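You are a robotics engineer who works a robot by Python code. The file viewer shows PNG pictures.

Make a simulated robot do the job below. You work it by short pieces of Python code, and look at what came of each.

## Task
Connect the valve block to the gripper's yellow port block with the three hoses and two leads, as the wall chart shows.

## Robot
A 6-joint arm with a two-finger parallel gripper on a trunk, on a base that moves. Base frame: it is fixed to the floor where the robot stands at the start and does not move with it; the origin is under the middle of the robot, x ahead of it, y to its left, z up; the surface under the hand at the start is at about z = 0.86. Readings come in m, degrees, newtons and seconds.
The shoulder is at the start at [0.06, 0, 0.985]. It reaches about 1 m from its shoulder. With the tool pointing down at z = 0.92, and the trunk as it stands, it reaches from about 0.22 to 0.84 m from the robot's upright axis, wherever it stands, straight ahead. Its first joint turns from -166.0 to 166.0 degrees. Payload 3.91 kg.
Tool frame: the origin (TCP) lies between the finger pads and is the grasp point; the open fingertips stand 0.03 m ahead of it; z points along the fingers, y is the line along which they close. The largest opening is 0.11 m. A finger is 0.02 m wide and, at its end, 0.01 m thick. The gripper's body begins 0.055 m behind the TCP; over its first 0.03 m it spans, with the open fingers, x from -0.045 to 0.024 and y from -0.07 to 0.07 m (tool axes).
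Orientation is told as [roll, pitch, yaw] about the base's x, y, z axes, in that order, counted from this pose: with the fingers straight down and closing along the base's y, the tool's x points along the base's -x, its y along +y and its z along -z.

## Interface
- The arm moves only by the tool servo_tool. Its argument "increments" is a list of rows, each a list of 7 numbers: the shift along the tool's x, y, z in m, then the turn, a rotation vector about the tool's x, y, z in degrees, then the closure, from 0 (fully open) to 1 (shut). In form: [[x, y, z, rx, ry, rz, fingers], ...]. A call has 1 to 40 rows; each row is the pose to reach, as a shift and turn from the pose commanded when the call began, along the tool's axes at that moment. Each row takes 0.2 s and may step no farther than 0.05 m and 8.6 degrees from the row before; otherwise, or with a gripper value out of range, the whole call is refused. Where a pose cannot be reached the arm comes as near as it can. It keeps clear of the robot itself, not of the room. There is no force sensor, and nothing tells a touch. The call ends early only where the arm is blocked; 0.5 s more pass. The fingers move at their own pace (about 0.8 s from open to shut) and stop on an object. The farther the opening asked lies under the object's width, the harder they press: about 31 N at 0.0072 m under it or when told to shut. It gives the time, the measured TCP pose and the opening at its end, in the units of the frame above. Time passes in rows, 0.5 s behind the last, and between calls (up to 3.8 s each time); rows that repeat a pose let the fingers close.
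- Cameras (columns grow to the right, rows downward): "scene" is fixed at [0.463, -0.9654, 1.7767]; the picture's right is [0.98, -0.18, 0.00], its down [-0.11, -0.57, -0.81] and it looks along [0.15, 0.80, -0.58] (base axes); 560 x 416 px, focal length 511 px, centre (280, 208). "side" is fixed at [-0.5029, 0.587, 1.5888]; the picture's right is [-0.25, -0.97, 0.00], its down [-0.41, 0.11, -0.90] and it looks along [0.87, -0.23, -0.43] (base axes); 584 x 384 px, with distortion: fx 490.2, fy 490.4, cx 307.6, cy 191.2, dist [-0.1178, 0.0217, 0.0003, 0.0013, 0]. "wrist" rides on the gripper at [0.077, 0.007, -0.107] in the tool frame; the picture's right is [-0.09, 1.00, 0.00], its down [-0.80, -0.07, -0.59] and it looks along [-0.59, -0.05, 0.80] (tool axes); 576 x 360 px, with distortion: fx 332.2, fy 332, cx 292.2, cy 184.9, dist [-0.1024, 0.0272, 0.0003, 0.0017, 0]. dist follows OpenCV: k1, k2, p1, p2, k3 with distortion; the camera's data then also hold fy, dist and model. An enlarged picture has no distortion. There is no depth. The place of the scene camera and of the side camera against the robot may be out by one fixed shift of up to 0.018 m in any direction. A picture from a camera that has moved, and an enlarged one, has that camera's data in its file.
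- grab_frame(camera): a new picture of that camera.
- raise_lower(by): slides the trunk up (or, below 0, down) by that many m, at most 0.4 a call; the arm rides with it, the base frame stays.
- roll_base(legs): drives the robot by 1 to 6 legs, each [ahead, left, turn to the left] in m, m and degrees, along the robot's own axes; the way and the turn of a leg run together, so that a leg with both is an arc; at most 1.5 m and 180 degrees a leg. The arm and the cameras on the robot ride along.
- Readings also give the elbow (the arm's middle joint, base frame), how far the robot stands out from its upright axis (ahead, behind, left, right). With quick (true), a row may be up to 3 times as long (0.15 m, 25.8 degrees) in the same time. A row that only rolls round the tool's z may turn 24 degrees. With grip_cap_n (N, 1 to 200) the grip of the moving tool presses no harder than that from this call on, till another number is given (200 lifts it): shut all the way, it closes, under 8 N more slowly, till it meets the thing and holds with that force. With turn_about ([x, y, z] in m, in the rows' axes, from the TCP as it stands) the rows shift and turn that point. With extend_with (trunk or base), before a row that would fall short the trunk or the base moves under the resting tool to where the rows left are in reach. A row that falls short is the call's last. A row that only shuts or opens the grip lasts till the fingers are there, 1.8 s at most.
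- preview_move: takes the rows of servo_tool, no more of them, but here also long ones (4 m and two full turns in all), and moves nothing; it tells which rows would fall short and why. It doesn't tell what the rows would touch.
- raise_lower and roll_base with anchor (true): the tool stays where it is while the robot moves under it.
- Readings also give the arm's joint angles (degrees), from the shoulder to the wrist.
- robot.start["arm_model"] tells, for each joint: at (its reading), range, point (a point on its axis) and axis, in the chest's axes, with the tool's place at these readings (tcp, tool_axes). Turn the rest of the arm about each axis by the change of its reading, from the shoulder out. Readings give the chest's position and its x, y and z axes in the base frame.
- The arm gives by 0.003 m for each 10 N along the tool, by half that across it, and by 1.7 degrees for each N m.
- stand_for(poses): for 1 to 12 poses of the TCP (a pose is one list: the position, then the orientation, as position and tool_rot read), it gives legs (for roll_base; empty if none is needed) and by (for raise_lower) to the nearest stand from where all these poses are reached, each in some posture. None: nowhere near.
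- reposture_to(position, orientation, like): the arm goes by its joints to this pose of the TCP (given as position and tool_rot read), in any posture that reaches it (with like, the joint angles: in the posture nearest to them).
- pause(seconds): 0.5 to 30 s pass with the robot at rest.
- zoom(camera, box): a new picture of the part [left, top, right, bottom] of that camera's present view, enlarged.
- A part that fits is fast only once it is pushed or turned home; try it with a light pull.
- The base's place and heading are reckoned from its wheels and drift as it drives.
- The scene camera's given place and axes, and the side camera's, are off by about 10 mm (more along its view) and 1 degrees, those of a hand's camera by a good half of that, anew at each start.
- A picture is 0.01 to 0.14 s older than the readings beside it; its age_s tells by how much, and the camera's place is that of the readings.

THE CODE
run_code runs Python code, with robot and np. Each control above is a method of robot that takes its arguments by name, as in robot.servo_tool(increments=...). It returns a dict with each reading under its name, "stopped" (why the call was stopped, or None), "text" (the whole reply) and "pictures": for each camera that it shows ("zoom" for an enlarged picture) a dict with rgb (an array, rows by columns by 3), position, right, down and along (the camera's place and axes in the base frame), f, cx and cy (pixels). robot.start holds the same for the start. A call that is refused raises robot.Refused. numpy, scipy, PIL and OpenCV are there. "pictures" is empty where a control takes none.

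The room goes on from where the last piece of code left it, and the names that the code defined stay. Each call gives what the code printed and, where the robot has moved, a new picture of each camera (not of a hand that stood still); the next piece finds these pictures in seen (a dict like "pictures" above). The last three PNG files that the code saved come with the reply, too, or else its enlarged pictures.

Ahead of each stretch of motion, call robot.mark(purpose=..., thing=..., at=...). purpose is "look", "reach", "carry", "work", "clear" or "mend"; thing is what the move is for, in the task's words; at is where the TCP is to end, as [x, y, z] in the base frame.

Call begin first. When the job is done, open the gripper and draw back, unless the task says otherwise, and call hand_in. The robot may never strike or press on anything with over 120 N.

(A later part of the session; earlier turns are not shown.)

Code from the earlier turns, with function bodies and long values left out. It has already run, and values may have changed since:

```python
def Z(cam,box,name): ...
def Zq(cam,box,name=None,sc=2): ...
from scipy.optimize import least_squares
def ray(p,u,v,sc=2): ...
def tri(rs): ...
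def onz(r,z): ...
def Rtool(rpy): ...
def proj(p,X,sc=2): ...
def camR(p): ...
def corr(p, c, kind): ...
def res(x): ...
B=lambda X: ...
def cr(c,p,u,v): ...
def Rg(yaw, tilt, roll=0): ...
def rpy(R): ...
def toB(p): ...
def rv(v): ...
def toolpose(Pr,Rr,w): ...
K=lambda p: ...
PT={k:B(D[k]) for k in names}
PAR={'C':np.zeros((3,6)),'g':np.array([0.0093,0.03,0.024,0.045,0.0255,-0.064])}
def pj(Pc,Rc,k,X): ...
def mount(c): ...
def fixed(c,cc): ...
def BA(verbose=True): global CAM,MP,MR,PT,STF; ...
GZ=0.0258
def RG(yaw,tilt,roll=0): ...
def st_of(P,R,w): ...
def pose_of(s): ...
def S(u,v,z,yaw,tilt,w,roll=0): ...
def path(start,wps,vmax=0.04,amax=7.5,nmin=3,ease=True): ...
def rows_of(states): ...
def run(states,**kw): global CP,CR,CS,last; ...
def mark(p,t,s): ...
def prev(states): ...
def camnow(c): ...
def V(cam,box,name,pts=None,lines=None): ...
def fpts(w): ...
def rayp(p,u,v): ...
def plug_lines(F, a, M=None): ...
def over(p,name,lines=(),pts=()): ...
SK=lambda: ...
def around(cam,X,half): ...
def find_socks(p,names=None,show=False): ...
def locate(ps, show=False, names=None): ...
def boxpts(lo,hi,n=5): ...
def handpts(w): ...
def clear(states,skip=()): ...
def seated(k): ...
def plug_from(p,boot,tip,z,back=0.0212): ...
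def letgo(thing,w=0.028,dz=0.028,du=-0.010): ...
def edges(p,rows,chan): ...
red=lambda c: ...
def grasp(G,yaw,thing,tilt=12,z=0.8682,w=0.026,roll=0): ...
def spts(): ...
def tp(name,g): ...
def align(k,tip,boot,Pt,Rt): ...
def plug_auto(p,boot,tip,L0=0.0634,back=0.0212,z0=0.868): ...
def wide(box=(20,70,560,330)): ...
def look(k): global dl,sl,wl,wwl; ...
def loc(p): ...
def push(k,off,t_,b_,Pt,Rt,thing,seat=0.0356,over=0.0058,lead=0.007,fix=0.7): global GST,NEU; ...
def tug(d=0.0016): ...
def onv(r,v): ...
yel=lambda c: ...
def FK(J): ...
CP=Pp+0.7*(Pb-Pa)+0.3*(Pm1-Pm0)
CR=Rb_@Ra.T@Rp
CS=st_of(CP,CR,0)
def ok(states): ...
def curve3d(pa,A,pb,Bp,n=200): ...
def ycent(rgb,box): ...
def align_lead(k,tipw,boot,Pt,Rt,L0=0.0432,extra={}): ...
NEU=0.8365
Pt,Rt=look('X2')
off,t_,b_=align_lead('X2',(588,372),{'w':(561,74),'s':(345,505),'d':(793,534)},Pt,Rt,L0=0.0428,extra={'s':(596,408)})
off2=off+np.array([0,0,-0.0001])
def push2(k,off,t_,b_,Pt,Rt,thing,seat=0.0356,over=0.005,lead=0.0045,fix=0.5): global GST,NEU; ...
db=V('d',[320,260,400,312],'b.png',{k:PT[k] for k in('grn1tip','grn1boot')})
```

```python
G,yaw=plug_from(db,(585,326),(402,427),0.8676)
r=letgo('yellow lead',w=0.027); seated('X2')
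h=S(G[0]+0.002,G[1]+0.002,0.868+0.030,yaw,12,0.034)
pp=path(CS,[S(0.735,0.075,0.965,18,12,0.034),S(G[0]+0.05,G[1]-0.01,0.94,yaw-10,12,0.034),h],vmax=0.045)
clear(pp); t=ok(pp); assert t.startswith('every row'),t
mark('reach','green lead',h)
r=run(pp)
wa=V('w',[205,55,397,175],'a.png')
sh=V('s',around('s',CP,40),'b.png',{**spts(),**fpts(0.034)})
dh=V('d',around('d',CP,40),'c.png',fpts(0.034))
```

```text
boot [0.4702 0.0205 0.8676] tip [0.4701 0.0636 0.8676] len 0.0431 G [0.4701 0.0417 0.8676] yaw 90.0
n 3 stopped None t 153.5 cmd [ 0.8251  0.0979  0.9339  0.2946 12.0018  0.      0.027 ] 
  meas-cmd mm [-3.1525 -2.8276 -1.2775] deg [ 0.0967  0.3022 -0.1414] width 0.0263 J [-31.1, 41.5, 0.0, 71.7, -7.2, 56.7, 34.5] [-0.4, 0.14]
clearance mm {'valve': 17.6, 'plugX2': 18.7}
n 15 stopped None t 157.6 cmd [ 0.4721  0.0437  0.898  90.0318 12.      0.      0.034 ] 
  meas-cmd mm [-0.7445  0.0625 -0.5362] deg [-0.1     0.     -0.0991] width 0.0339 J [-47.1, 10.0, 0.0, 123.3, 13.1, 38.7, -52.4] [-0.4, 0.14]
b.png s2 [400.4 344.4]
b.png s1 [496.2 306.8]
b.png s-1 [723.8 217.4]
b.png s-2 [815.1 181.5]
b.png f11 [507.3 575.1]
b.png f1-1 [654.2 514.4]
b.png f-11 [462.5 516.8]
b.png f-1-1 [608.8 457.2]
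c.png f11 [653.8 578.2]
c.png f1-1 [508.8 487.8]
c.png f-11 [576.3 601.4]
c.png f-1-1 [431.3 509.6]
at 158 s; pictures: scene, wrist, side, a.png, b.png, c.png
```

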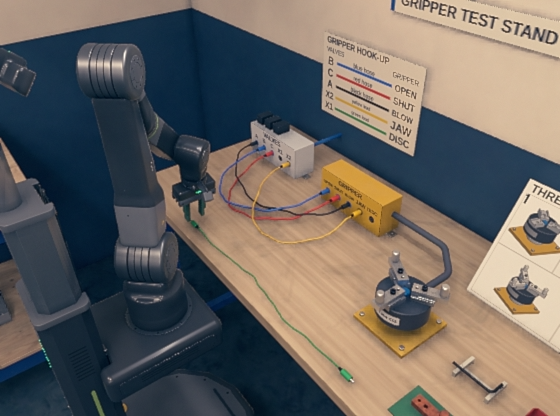

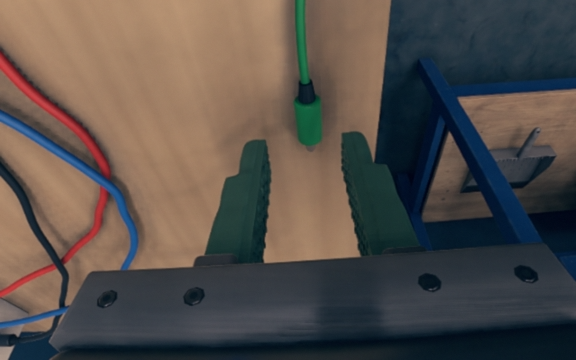

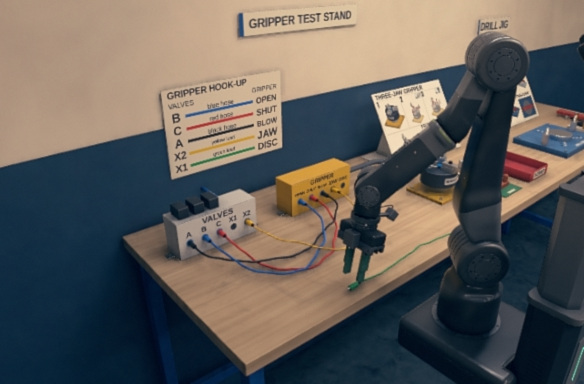

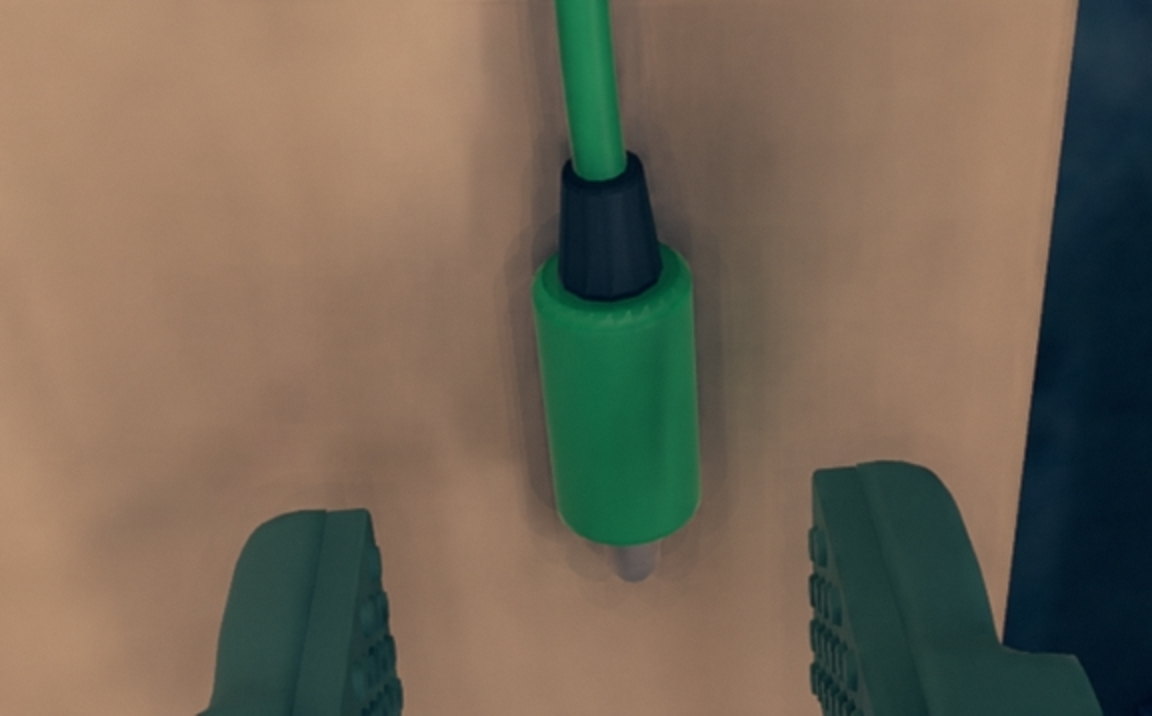

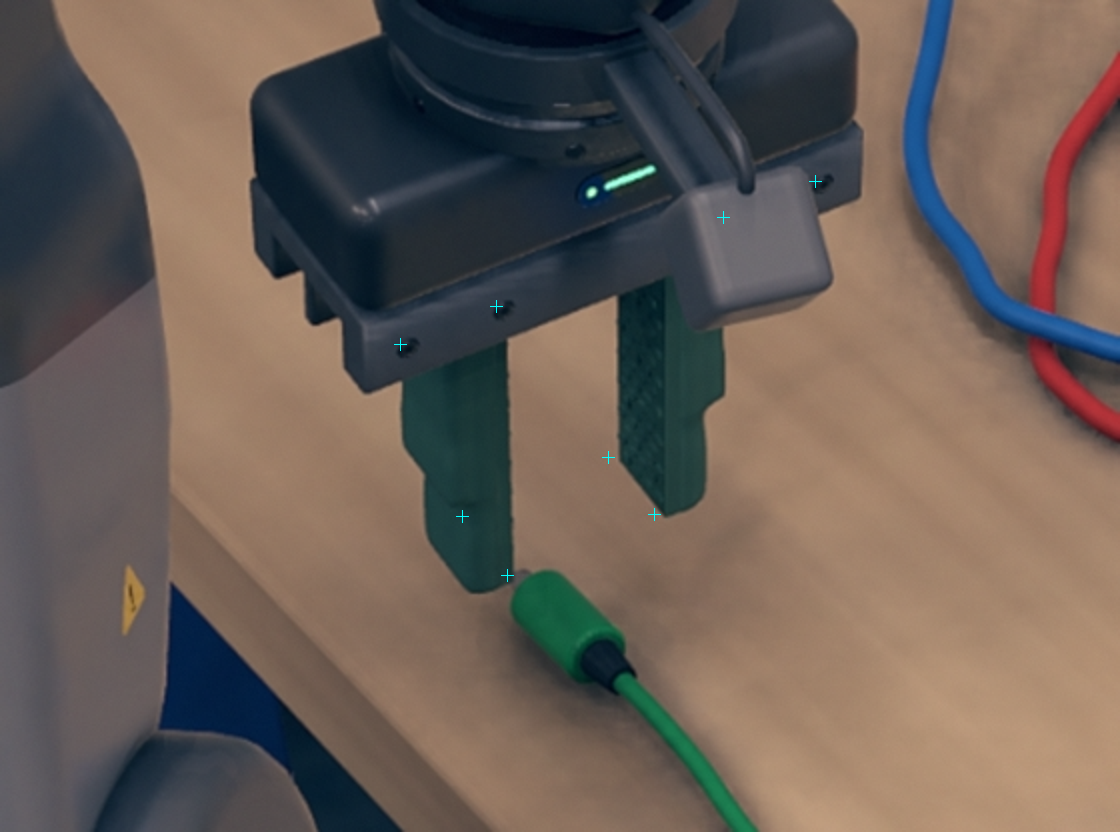

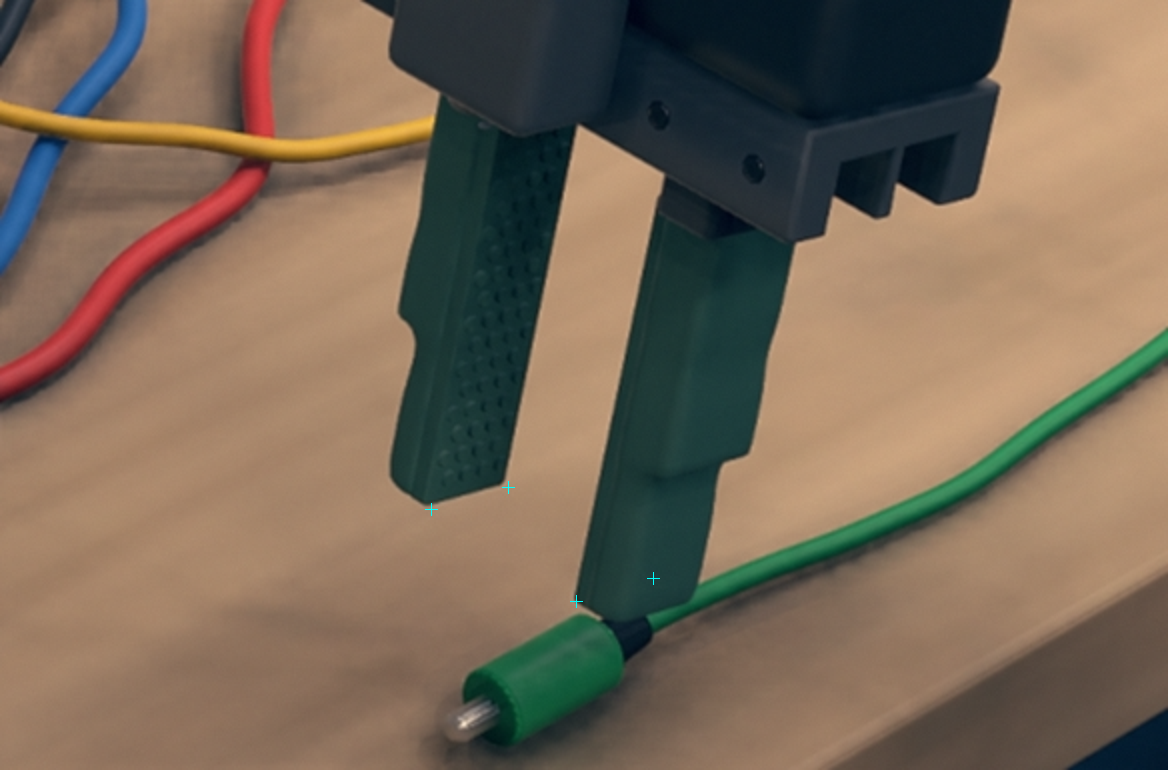

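```python
G,yaw=plug_from(wa,(602,168),(634,556),0.8672)
r=grasp(G,yaw,'green lead',z=0.8673)
wg=V('w',[225,105,385,265],'a.png')
sb=V('s',[215,130,315,205],'b.png',{'p1':PT['X1']-[0.06,0,0],'p2':PT['X1']-[0.12,0,0]})
db=V('d',[190,205,300,277],'c.png',{'p1':PT['X1']-[0.06,0,0],'p2':PT['X1']-[0.12,0,0]})
```

```text
boot [0.4692 0.0222 0.8672] tip [0.4688 0.0651 0.8672] len 0.0429 G [0.469  0.0434 0.8672] yaw 90.5
clearance mm {'table': -0.1}
n 5 stopped None t 159.4 cmd [ 0.469   0.0434  0.8673 90.4862 12.      0.      0.    ] 
  meas-cmd mm [-0.4643 -0.2294  1.5638] deg [-0.0992 -0.0986 -0.0743] width 0.0125 J [-47.6, 14.9, 0.0, 125.2, 15.3, 32.1, -55.3] [-0.4, 0.14]
b.png p1 [563.7 375.5]
b.png p2 [392.9 441.1]
c.png p1 [593.5 316.3]
c.png p2 [727.3 409.2]
at 159 s; pictures: scene, wrist, side, a.png, b.png, c.png
```

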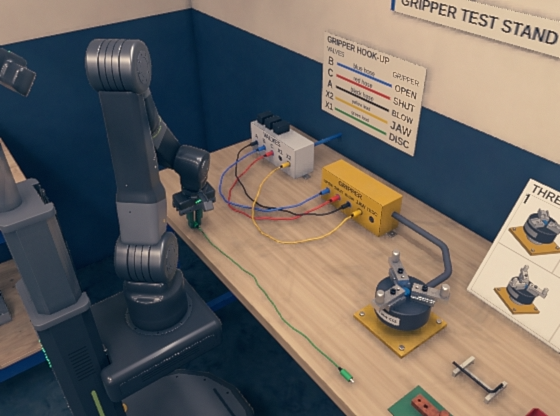

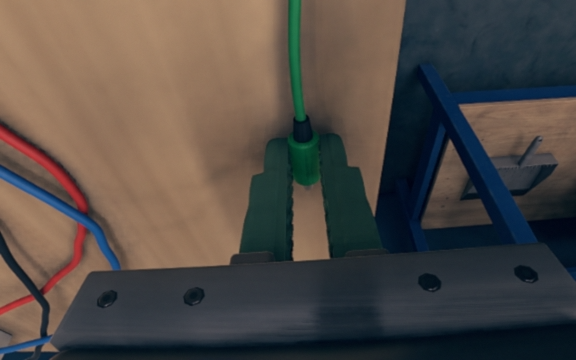

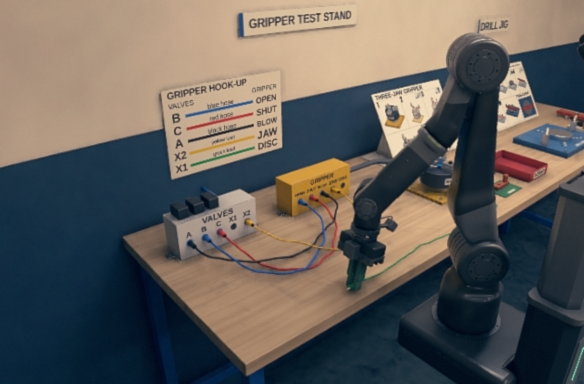

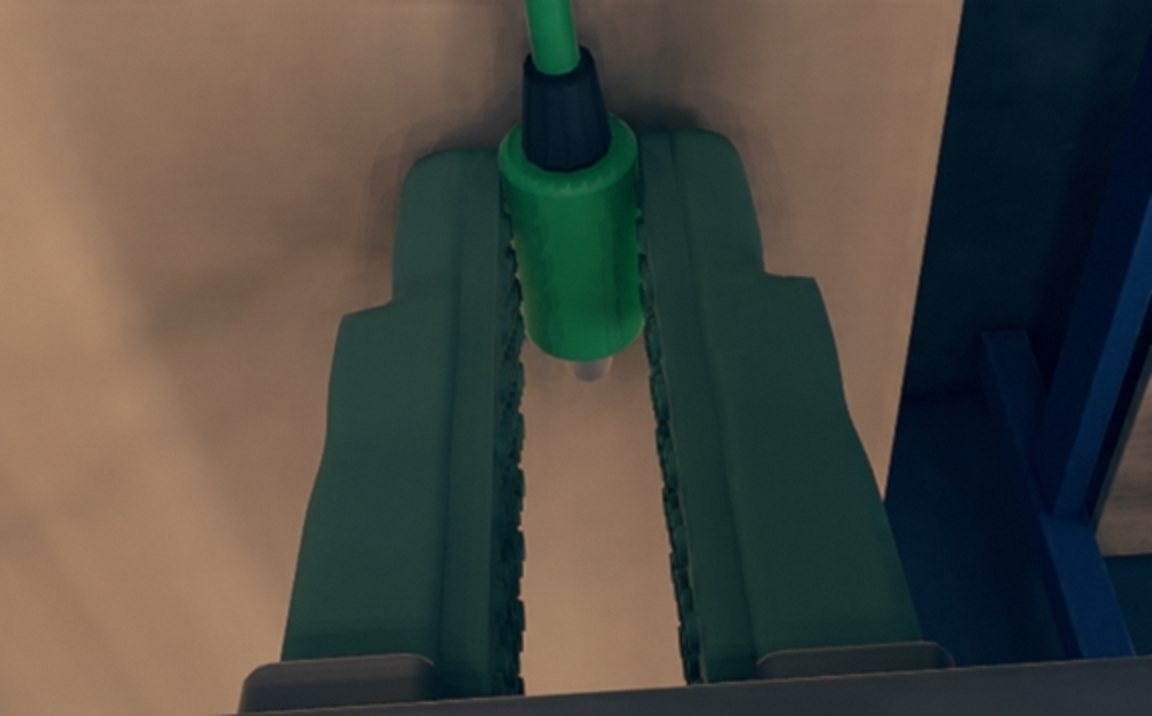

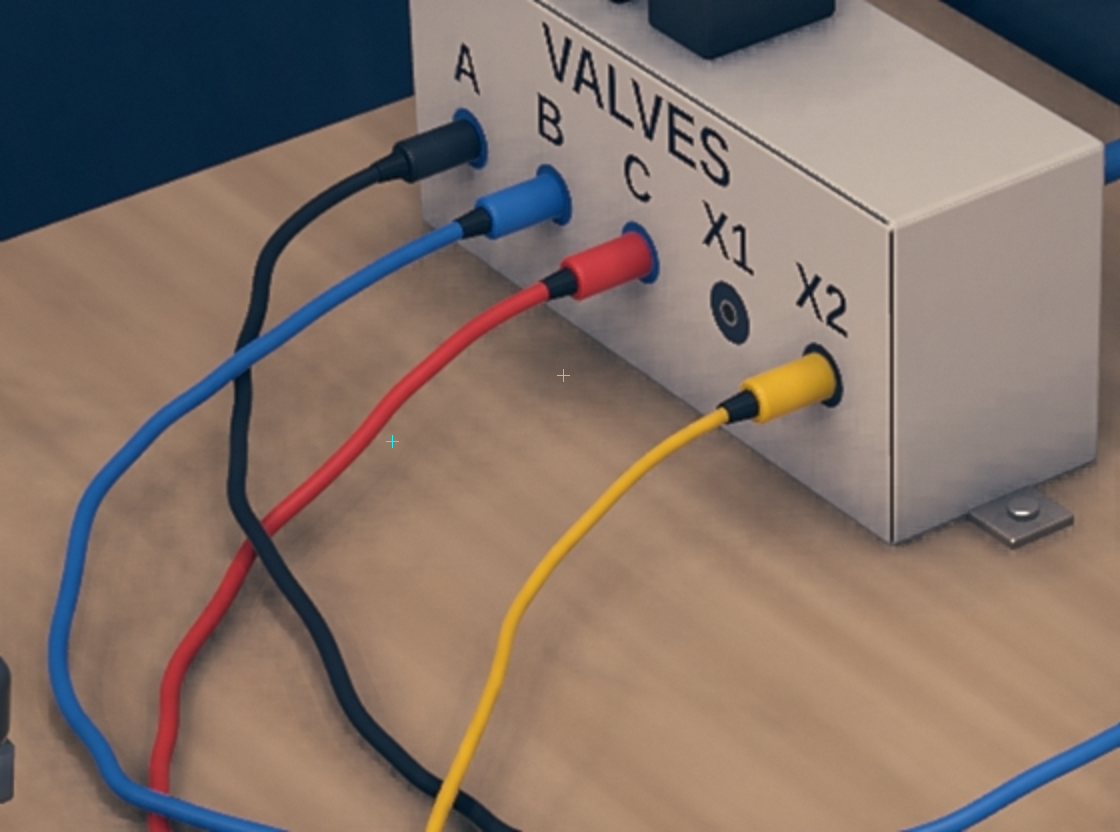

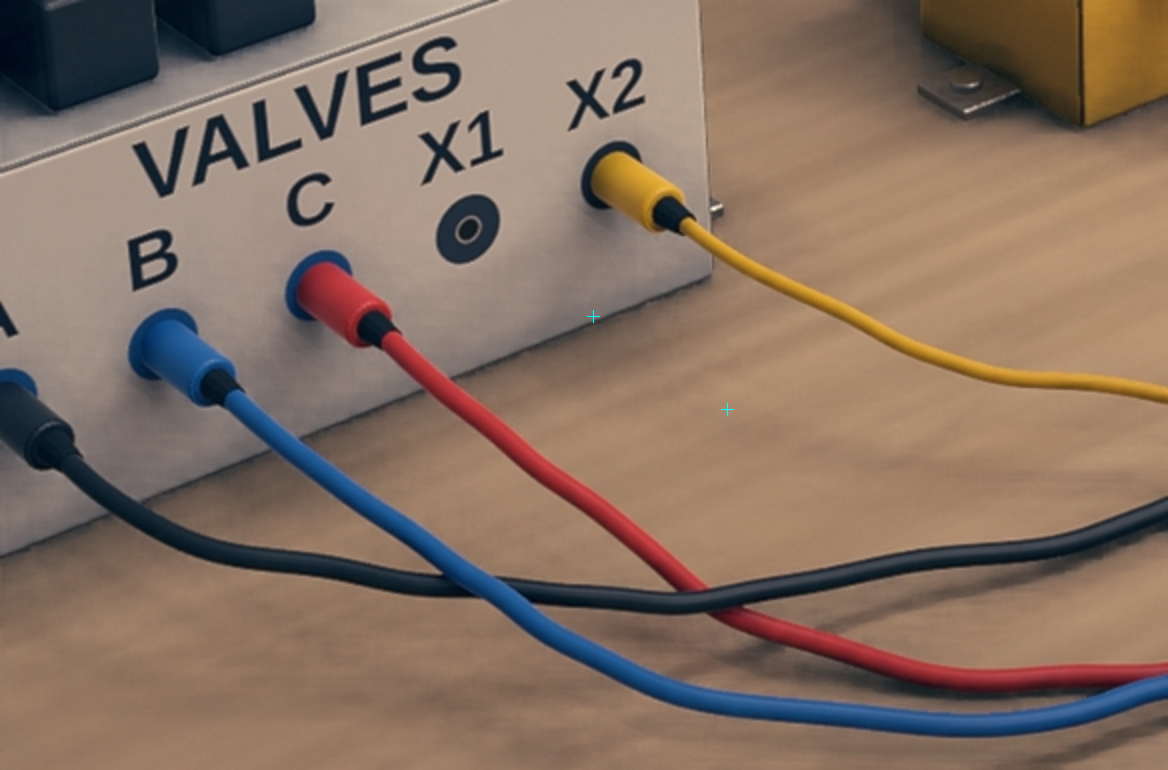

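```python
pre=S(0.8482-0.0235-0.008,PT['X1'][1]+0.0022,0.9052,0.3,12,0)
pp=path(CS,[S(0.48,0.052,0.91,85,12,0),S(0.66,0.128,0.955,35,12,0),S(0.785,0.1436,0.927,4,12,0),pre],vmax=0.035)
clear(pp); t=ok(pp); assert t.startswith('every row'),t
mark('carry','green lead',pre)
r=run(pp)
Pt,Rt=look('X1')
```

```text
clearance mm {'table': 5.1, 'valve': 20.6, 'sol': 20.6, 'plugC': 18.7, 'plugX2': 21.7}
n 16 stopped None t 163.6 cmd [ 0.8167  0.1436  0.9052  0.3    12.      0.      0.    ] 
  meas-cmd mm [-2.9892 -1.9675 -1.4362] deg [-0.0994  0.3996 -0.1878] width 0.0126 J [-35.4, 45.1, 0.0, 70.8, -8.2, 54.9, 39.5] [-0.4, 0.14]
b.png X1 [680.6 373.2]
c.png X1 [494.1 303.3]
used ['X1'] G true [0.8152 0.1413 0.9033] rot [-0.0038  0.0066 -0.005 ] res 0.0
at 164 s; pictures: scene, wrist, side, a.png, b.png, c.png
```

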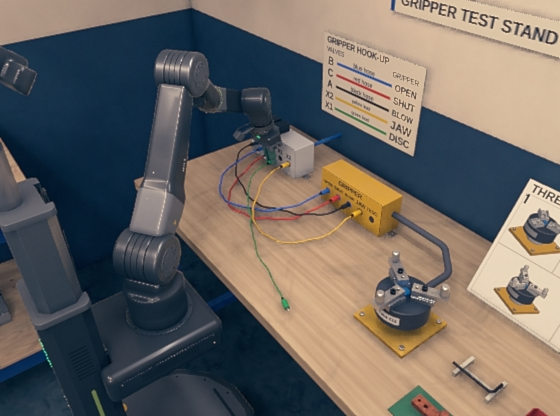

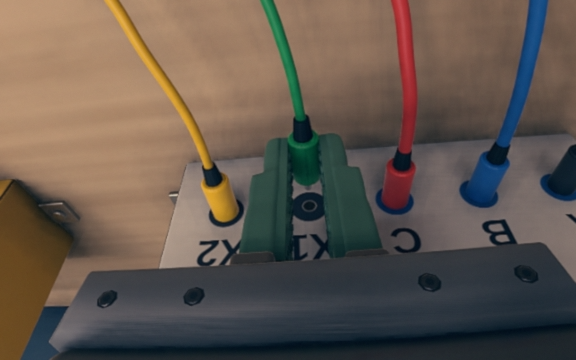

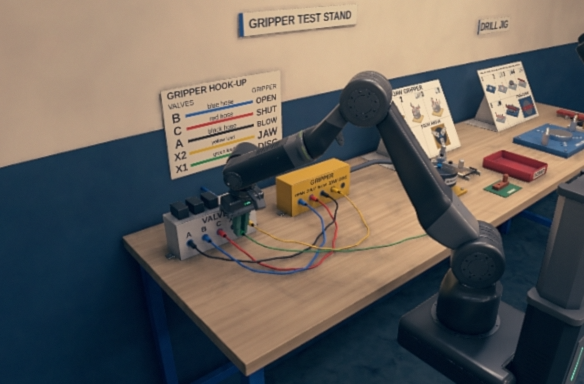

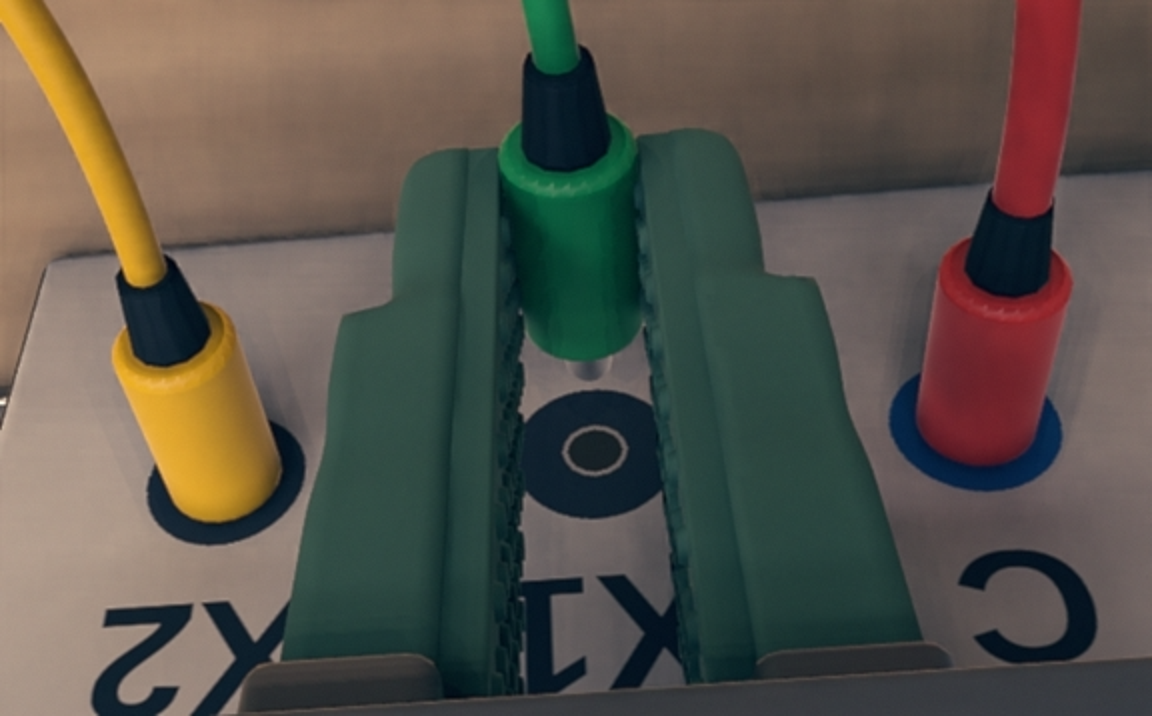

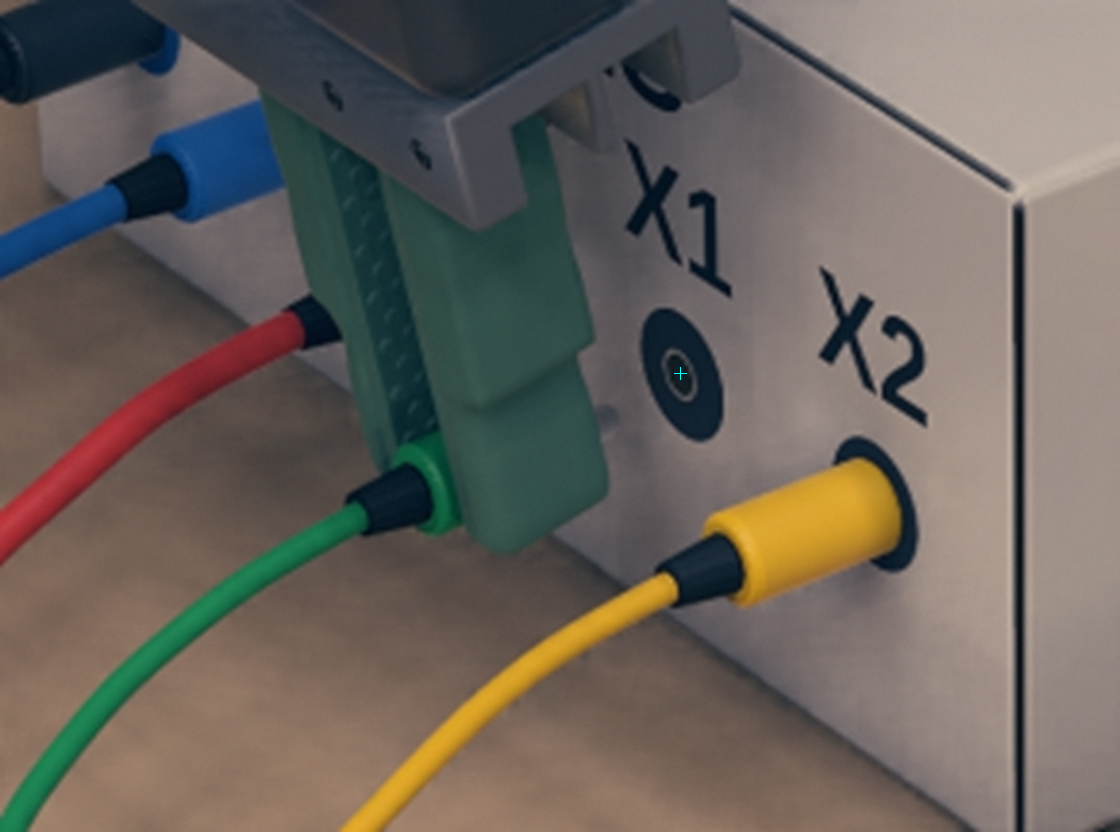

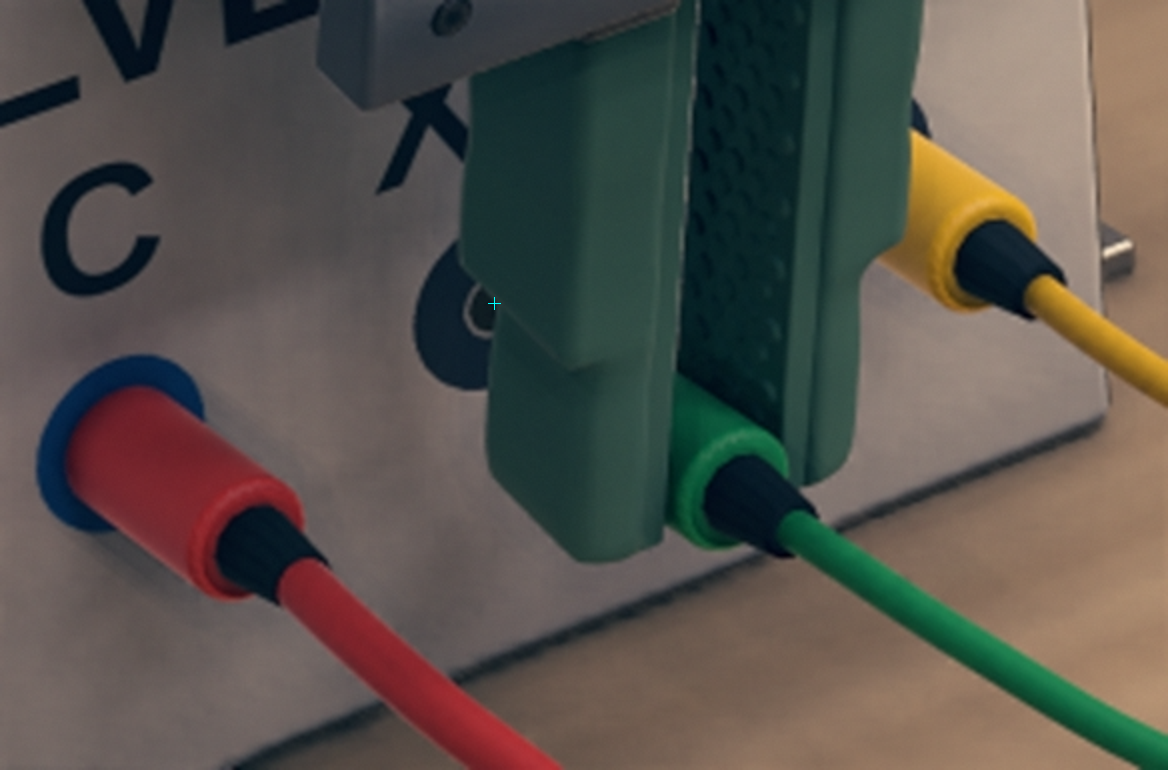

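```python
def loc2(p,scr):
    obs=[(p,k,uv) for k,uv in find_socks(p).items()]
    def f(x):
        Pt=CP+x[:3]; Rt=rv(x[3:])@CR
        r=[(pj(Pt+Rt@MP,Rt@MR,p['K'],PT[k])-uv)/0.7 for p,k,uv in obs]
        r+=[(pj(*q['cam'],q['K'],Pt+Rt@tp(n,PAR['g']))-uv)/2 for q,n,uv in scr]
        return np.r_[np.concatenate(r),x[:3]/0.01,x[3:]/np.radians(0.3)]
    s=least_squares(f,np.zeros(6),x_scale=[.001]*3+[.005]*3); x=s.x; Pt=CP+x[:3]; Rt=rv(x[3:])@CR
    print([k for _,k,_ in obs],'G true',Pt+Rt@[0,0,GZ],'rot',np.degrees(x[3:]),'res',s.fun[:-6].round(1)); return Pt,Rt
Pt,Rt=loc2(wl,[(sl,('s',-2),(421,154)),(sl,('s',-1),(333,95)),(dl,('s',2),(451,15))])
off,t_,b_=align_lead('X1',(589,359),{'w':(558,59),'s':(357,515),'d':(797,531)},Pt,Rt,L0=0.0428,extra={'s':(604,421)})
```

```text
['X1'] G true [0.8143 0.1414 0.9042] rot [-0.1209  0.2589 -0.2212] res [-0.1 -0.1  0.1  0.  -0.   0.1  0.3  0.1]
res [-0.9 -1.   0.6 -0.3 -1.8 -0.5 -0.5 -0.5 -0.4 -0.8  0.5 -0.4] tip [0.8345 0.1416 0.9029] boot [0.7916 0.1411 0.9031] len 0.043
socket-tip mm [13.6291 -0.1665  2.824 ] yaw 0.55 pitch up -0.26 tip-G [20.2659  0.109  -1.3546] boot-G [-22.6877  -0.3025  -1.1583]
at 164 s; pictures: none, as the robot has not moved
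```

```python
Pt2,Rt2=push2('X1',off,t_,b_,Pt,Rt,'green lead',lead=0.003)
sl2=V('s',around('s',PT['X1']-[0.02,0,0],24),'b.png')
```

```text
neutral 0.8377 expected G at stop 0.8353
n 6 stopped None t 165.2 cmd [ 0.8427  0.1435  0.908   0.1256 12.1309  0.      0.    ] 
  meas-cmd mm [-6.9615 -1.1516 -2.0016] deg [-0.3932  1.0304 -0.1735] width 0.0125 J [-34.2, 47.4, 0.0, 65.7, -7.6, 58.1, 37.7] [-0.4, 0.14]
Traceback (most recent call last):
  File "code89", line 15, in push2
    p=V('w',[225,105,385,265],'a.png'); return loc(p)
                                               ~~~^^^
  File "code49", line 13, in loc
    def loc(p): return locate([wide((10,130,250,280)),wide((350,110,576,250)),p])
                       ~~~~~~^^^^^^^^^^^^^^^^^^^^^^^^^^^^^^^^^^^^^^^^^^^^^^^^^^^^
  File "code27", line 34, in locate
    s=least_squares(f,np.zeros(6),x_scale=[.001]*3+[.005]*3); x=s.x
  File "code27", line 33, in f
    return np.r_[np.concatenate(r),x[:3]/0.01,x[3:]/np.radians(0.3)]
                 ~~~~~~~~~~~~~~^^^
ValueError: need at least one array to concatenate
at 165 s; pictures: scene, wrist, side, a.png
```

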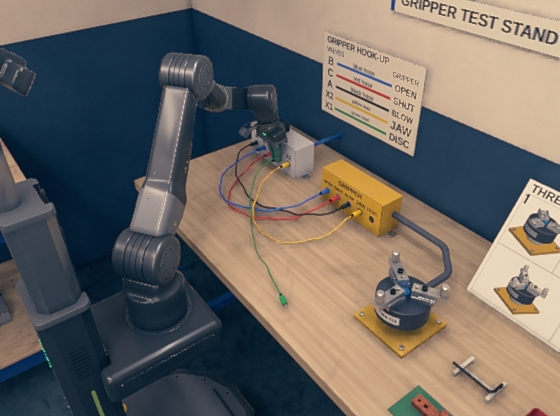

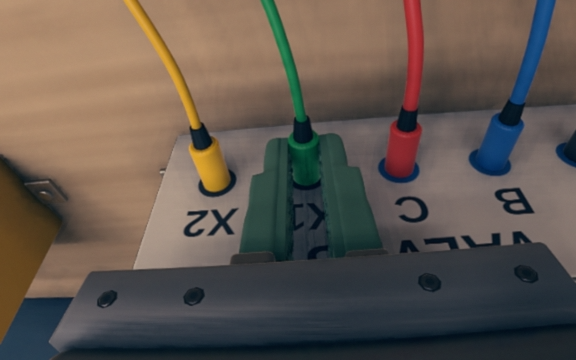

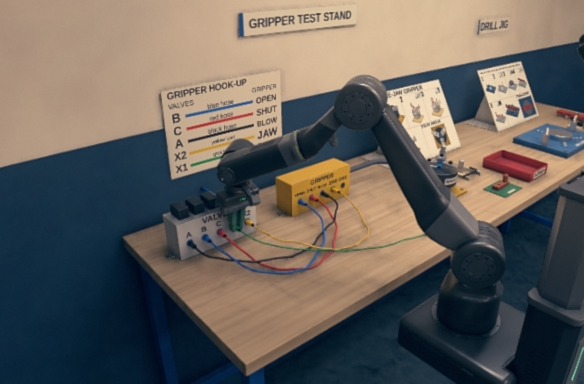

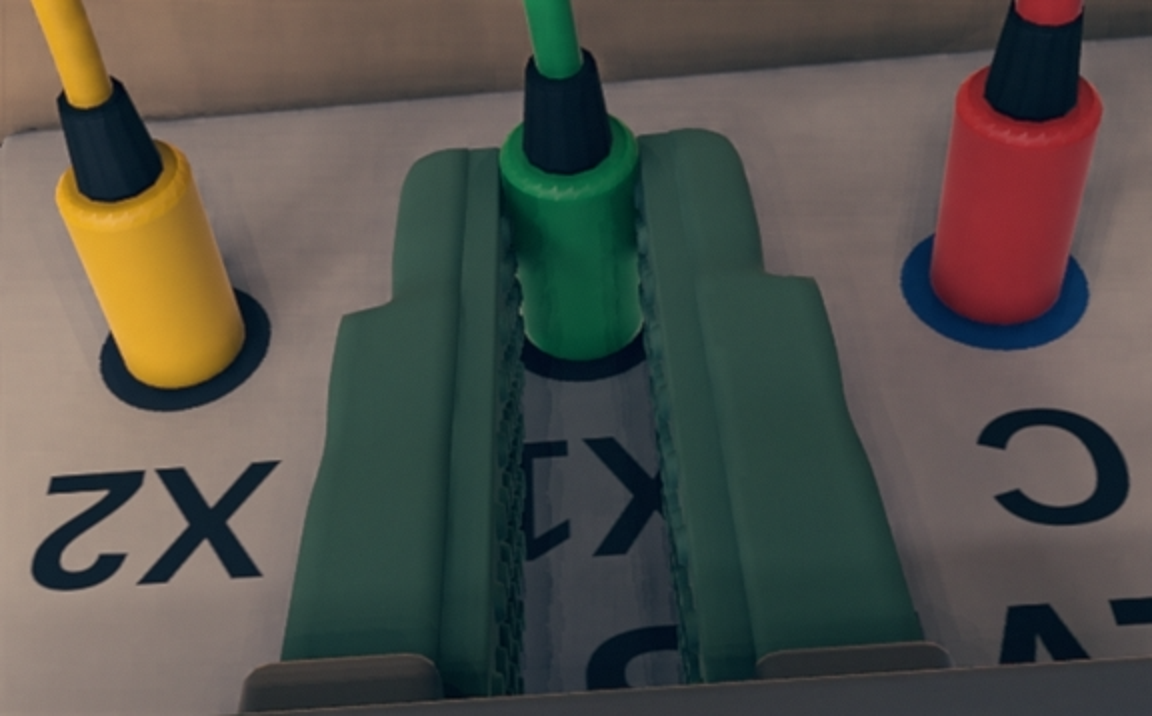

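```python
def loc(p): return None,None
tug(0.0012)
sb=V('s',[245,270,325,330],'b.png')
```

```text
n 2 stopped None t 165.8 cmd [ 0.8365  0.1435  0.908   0.1256 12.1309  0.      0.    ] 
  meas-cmd mm [-1.1188 -1.1994 -2.2016] deg [-0.2937  0.3308 -0.2552] width 0.0125 J [-34.4, 46.9, 0.0, 66.7, -8.2, 57.0, 38.4] [-0.4, 0.14]
at 166 s; pictures: scene, wrist, side, a.png, b.png
```

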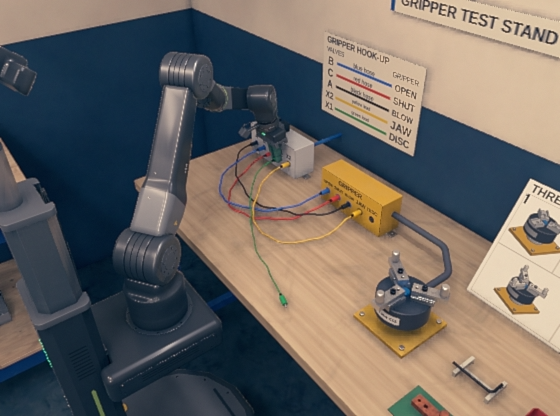

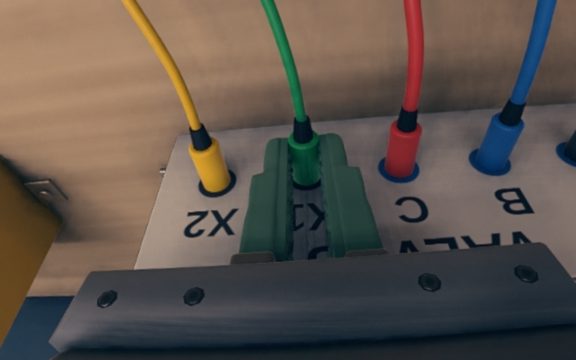

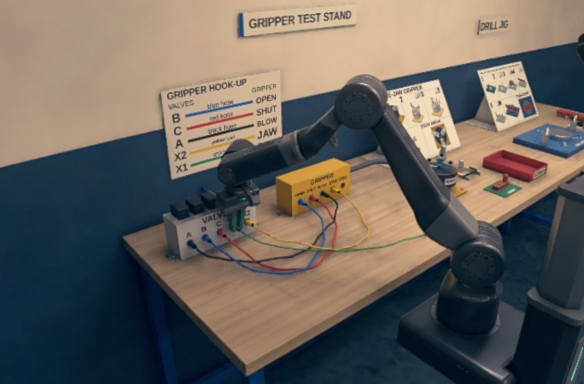

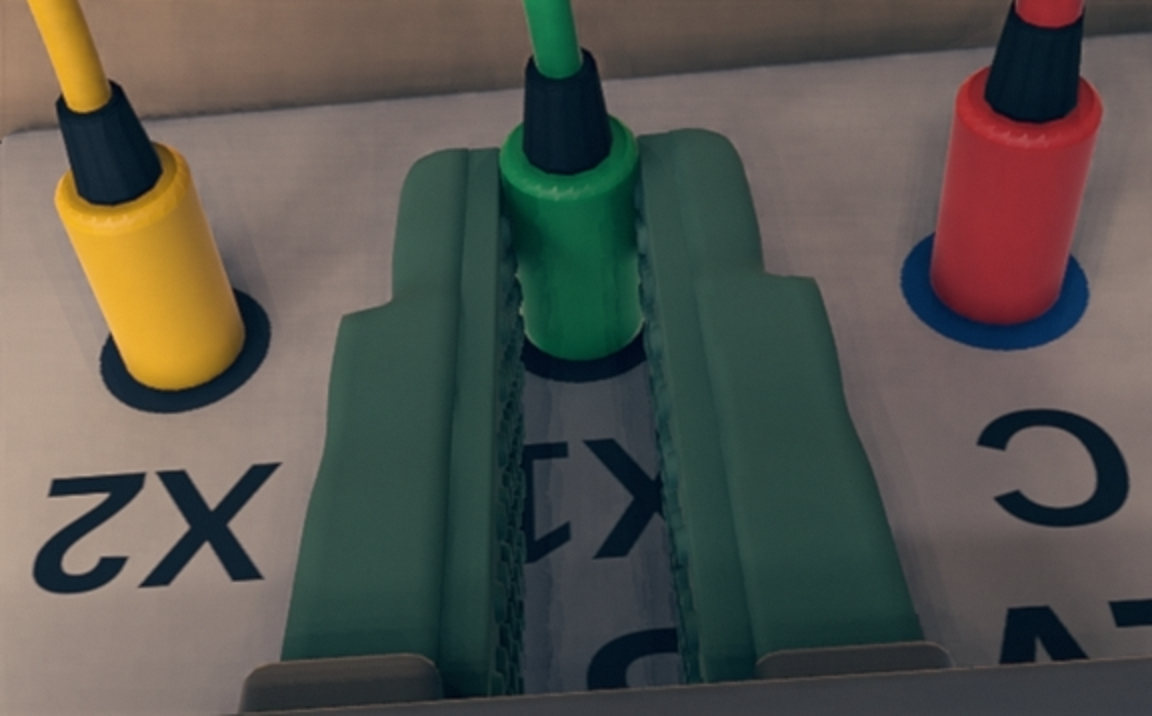

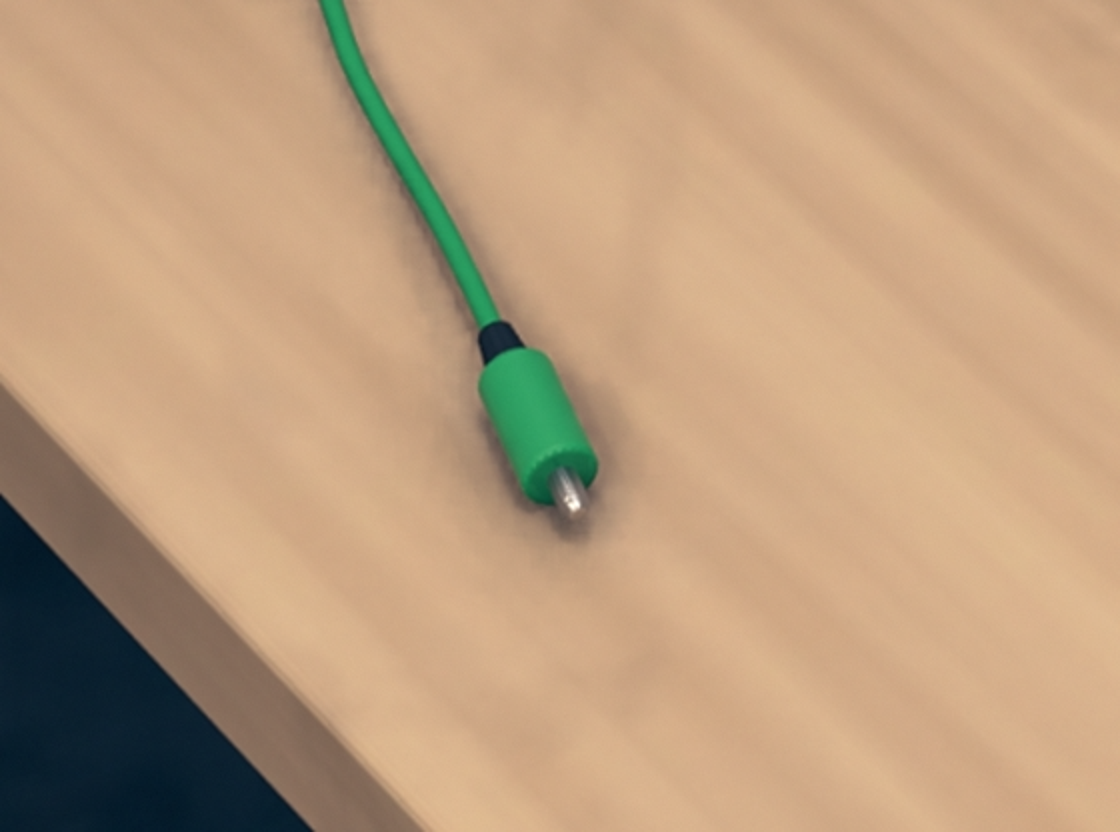

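```python
G,yaw=plug_from(sb,(494,332),(573,504),0.8676)
r=letgo('green lead',w=0.026); seated('X1')
h=S(G[0]+0.001,G[1],0.868+0.030,yaw,12,0.034)
pp=path(CS,[S(0.745,0.07,0.97,-17,12,0.034),S(G[0]+0.04,G[1]+0.06,0.945,yaw+11,12,0.034),h],vmax=0.045)
clear(pp); t=ok(pp); assert t.startswith('every row'),t
mark('reach','green lead',h)
r=run(pp)
wa=V('w',[205,55,397,175],'a.png')
sh=V('s',around('s',CP,45),'b.png',fpts(0.034))
```

```text
boot [ 0.5021 -0.3306  0.8676] tip [ 0.4888 -0.3715  0.8676] len 0.0429 G [ 0.4955 -0.3508  0.8676] yaw -108.0
n 3 stopped None t 167.5 cmd [ 0.8265  0.1435  0.936   0.1256 12.1309  0.      0.026 ] 
  meas-cmd mm [-0.0628 -1.2771 -1.8016] deg [ 0.0978 -0.069  -0.1719] width 0.0258 J [-35.0, 44.0, 0.0, 67.0, -7.9, 59.2, 38.5] [-0.4, 0.14]
clearance mm {'valve': 15.5, 'plugC': 26.4, 'plugX2': 23.9, 'plugX1': 20.1}
n 18 stopped None t 171.7 cmd [   0.4965   -0.3508    0.898  -107.9577   12.        0.        0.034 ] 
  meas-cmd mm [-5.6436 -0.3317 -0.4362] deg [ 0.0303  0.093  -0.2304] width 0.0336 J [21.8, 16.3, 0.0, 121.9, -17.9, 42.6, 99.7] [-0.4, 0.14]
b.png f11 [645.5 502.1]
b.png f1-1 [476.9 543.8]
b.png f-11 [677.1 552.7]
b.png f-1-1 [506.4 595.3]
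at 172 s; pictures: scene, wrist, side, a.png, b.png
```

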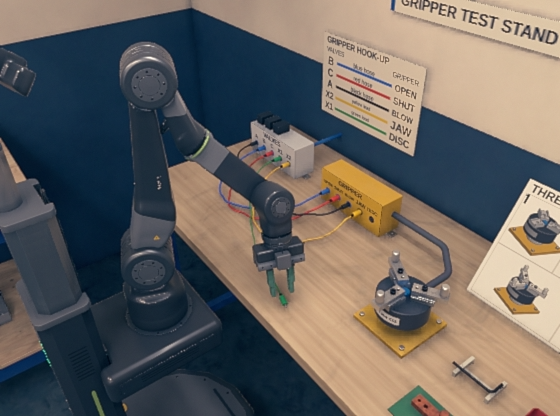

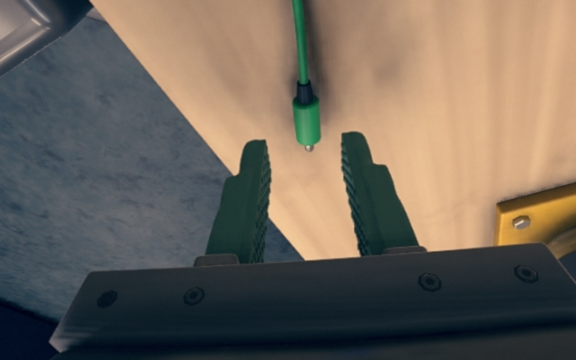

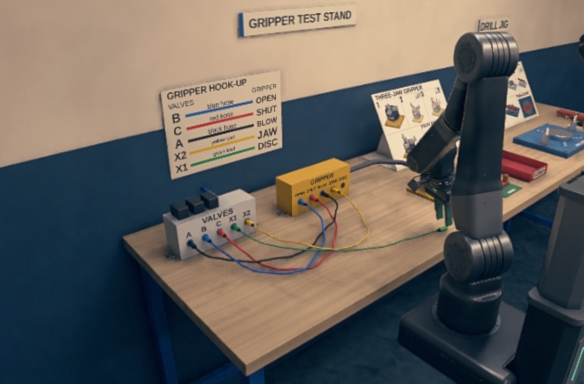

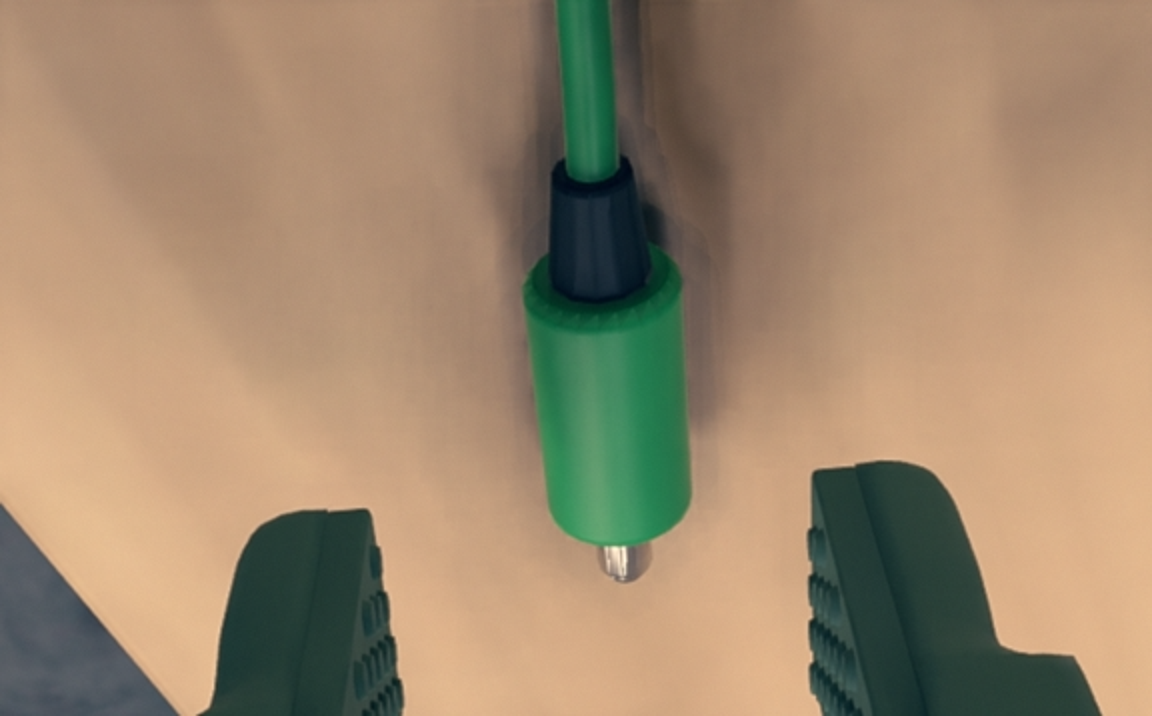

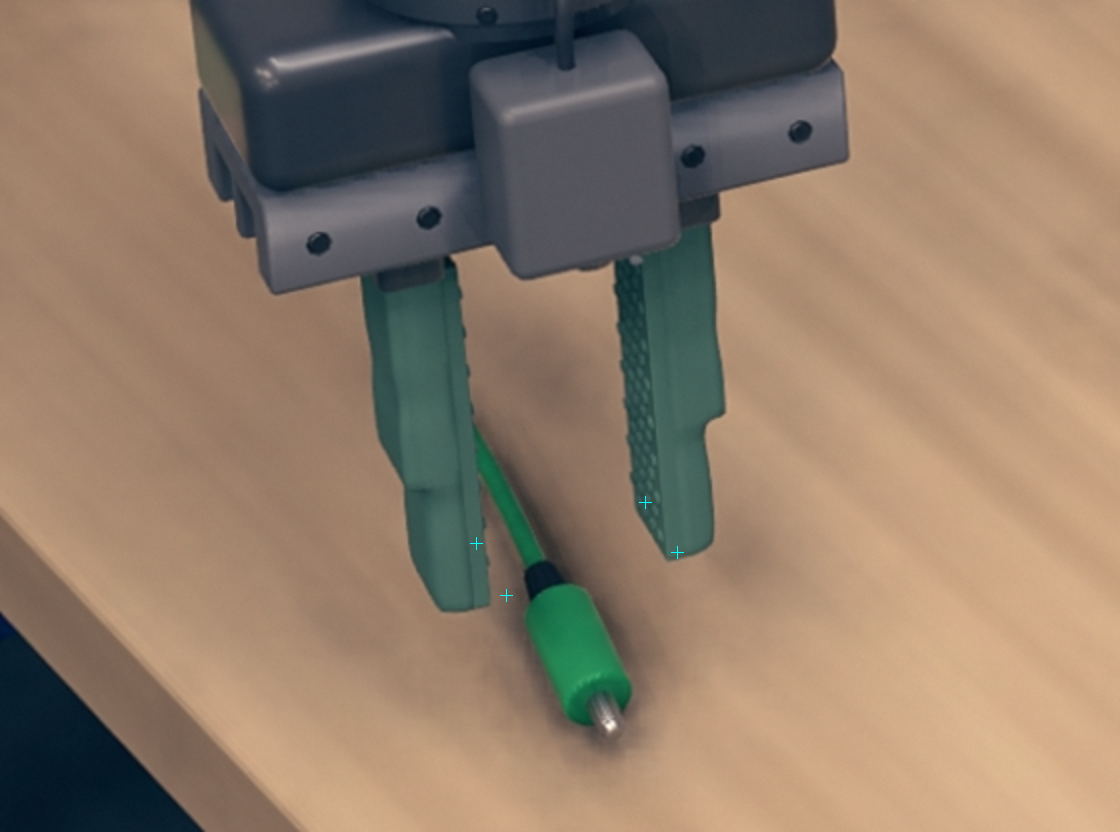

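```python
G,yaw=plug_from(wa,(592,170),(624,556),0.8672); print(G,yaw,CS)
wa2=V('w',[205,55,397,175],'a.png',[(592,170),(624,556)]) if False else None
from PIL import Image
im=Image.fromarray(wa['rgb']); print(im.size); im.save('a.png')
```

```text
boot [ 0.5051 -0.3312  0.8672] tip [ 0.4922 -0.3718  0.8672] len 0.0427 G [ 0.4987 -0.3514  0.8672] yaw -107.7
[ 0.4987 -0.3514  0.8672] -107.70522616261131 [   0.4965   -0.3508    0.898  -107.9577   12.        0.        0.034 ]
(576, 358)
at 172 s; pictures: a.png
```

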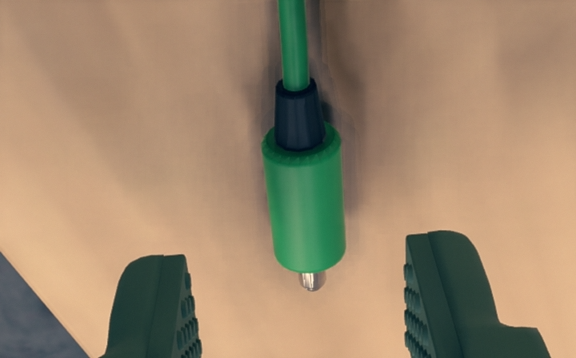

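```python
r=grasp(G,yaw,'green lead',z=0.8673)
print(r['opening'] if 'opening' in r else r.keys(), r['stopped'])
wg=V('w',[225,105,385,265],'a.png')
```

```text
clearance mm {'table': -0.1}
n 5 stopped None t 174.1 cmd [   0.4987   -0.3514    0.8673 -107.7052   12.        0.        0.    ] 
  meas-cmd mm [-3.877  -1.572   1.0638] deg [ 0.0891  0.2796 -0.0245] width 0.0128 J [22.0, 21.1, 0.0, 123.7, -20.5, 36.3, 102.4] [-0.4, 0.14]
dict_keys(['stopped', 'text', 'clock', 'position', 'tool_rot', 'width', 'joint angles', 'elbow', "joints allow a turn about the tool's z of", 'trunk travel left (down, up)', 'robot x, y, heading', 'stands out', 'chest position', 'chest axes', 'pictures']) None
at 174 s; pictures: scene, wrist, side, a.png
```

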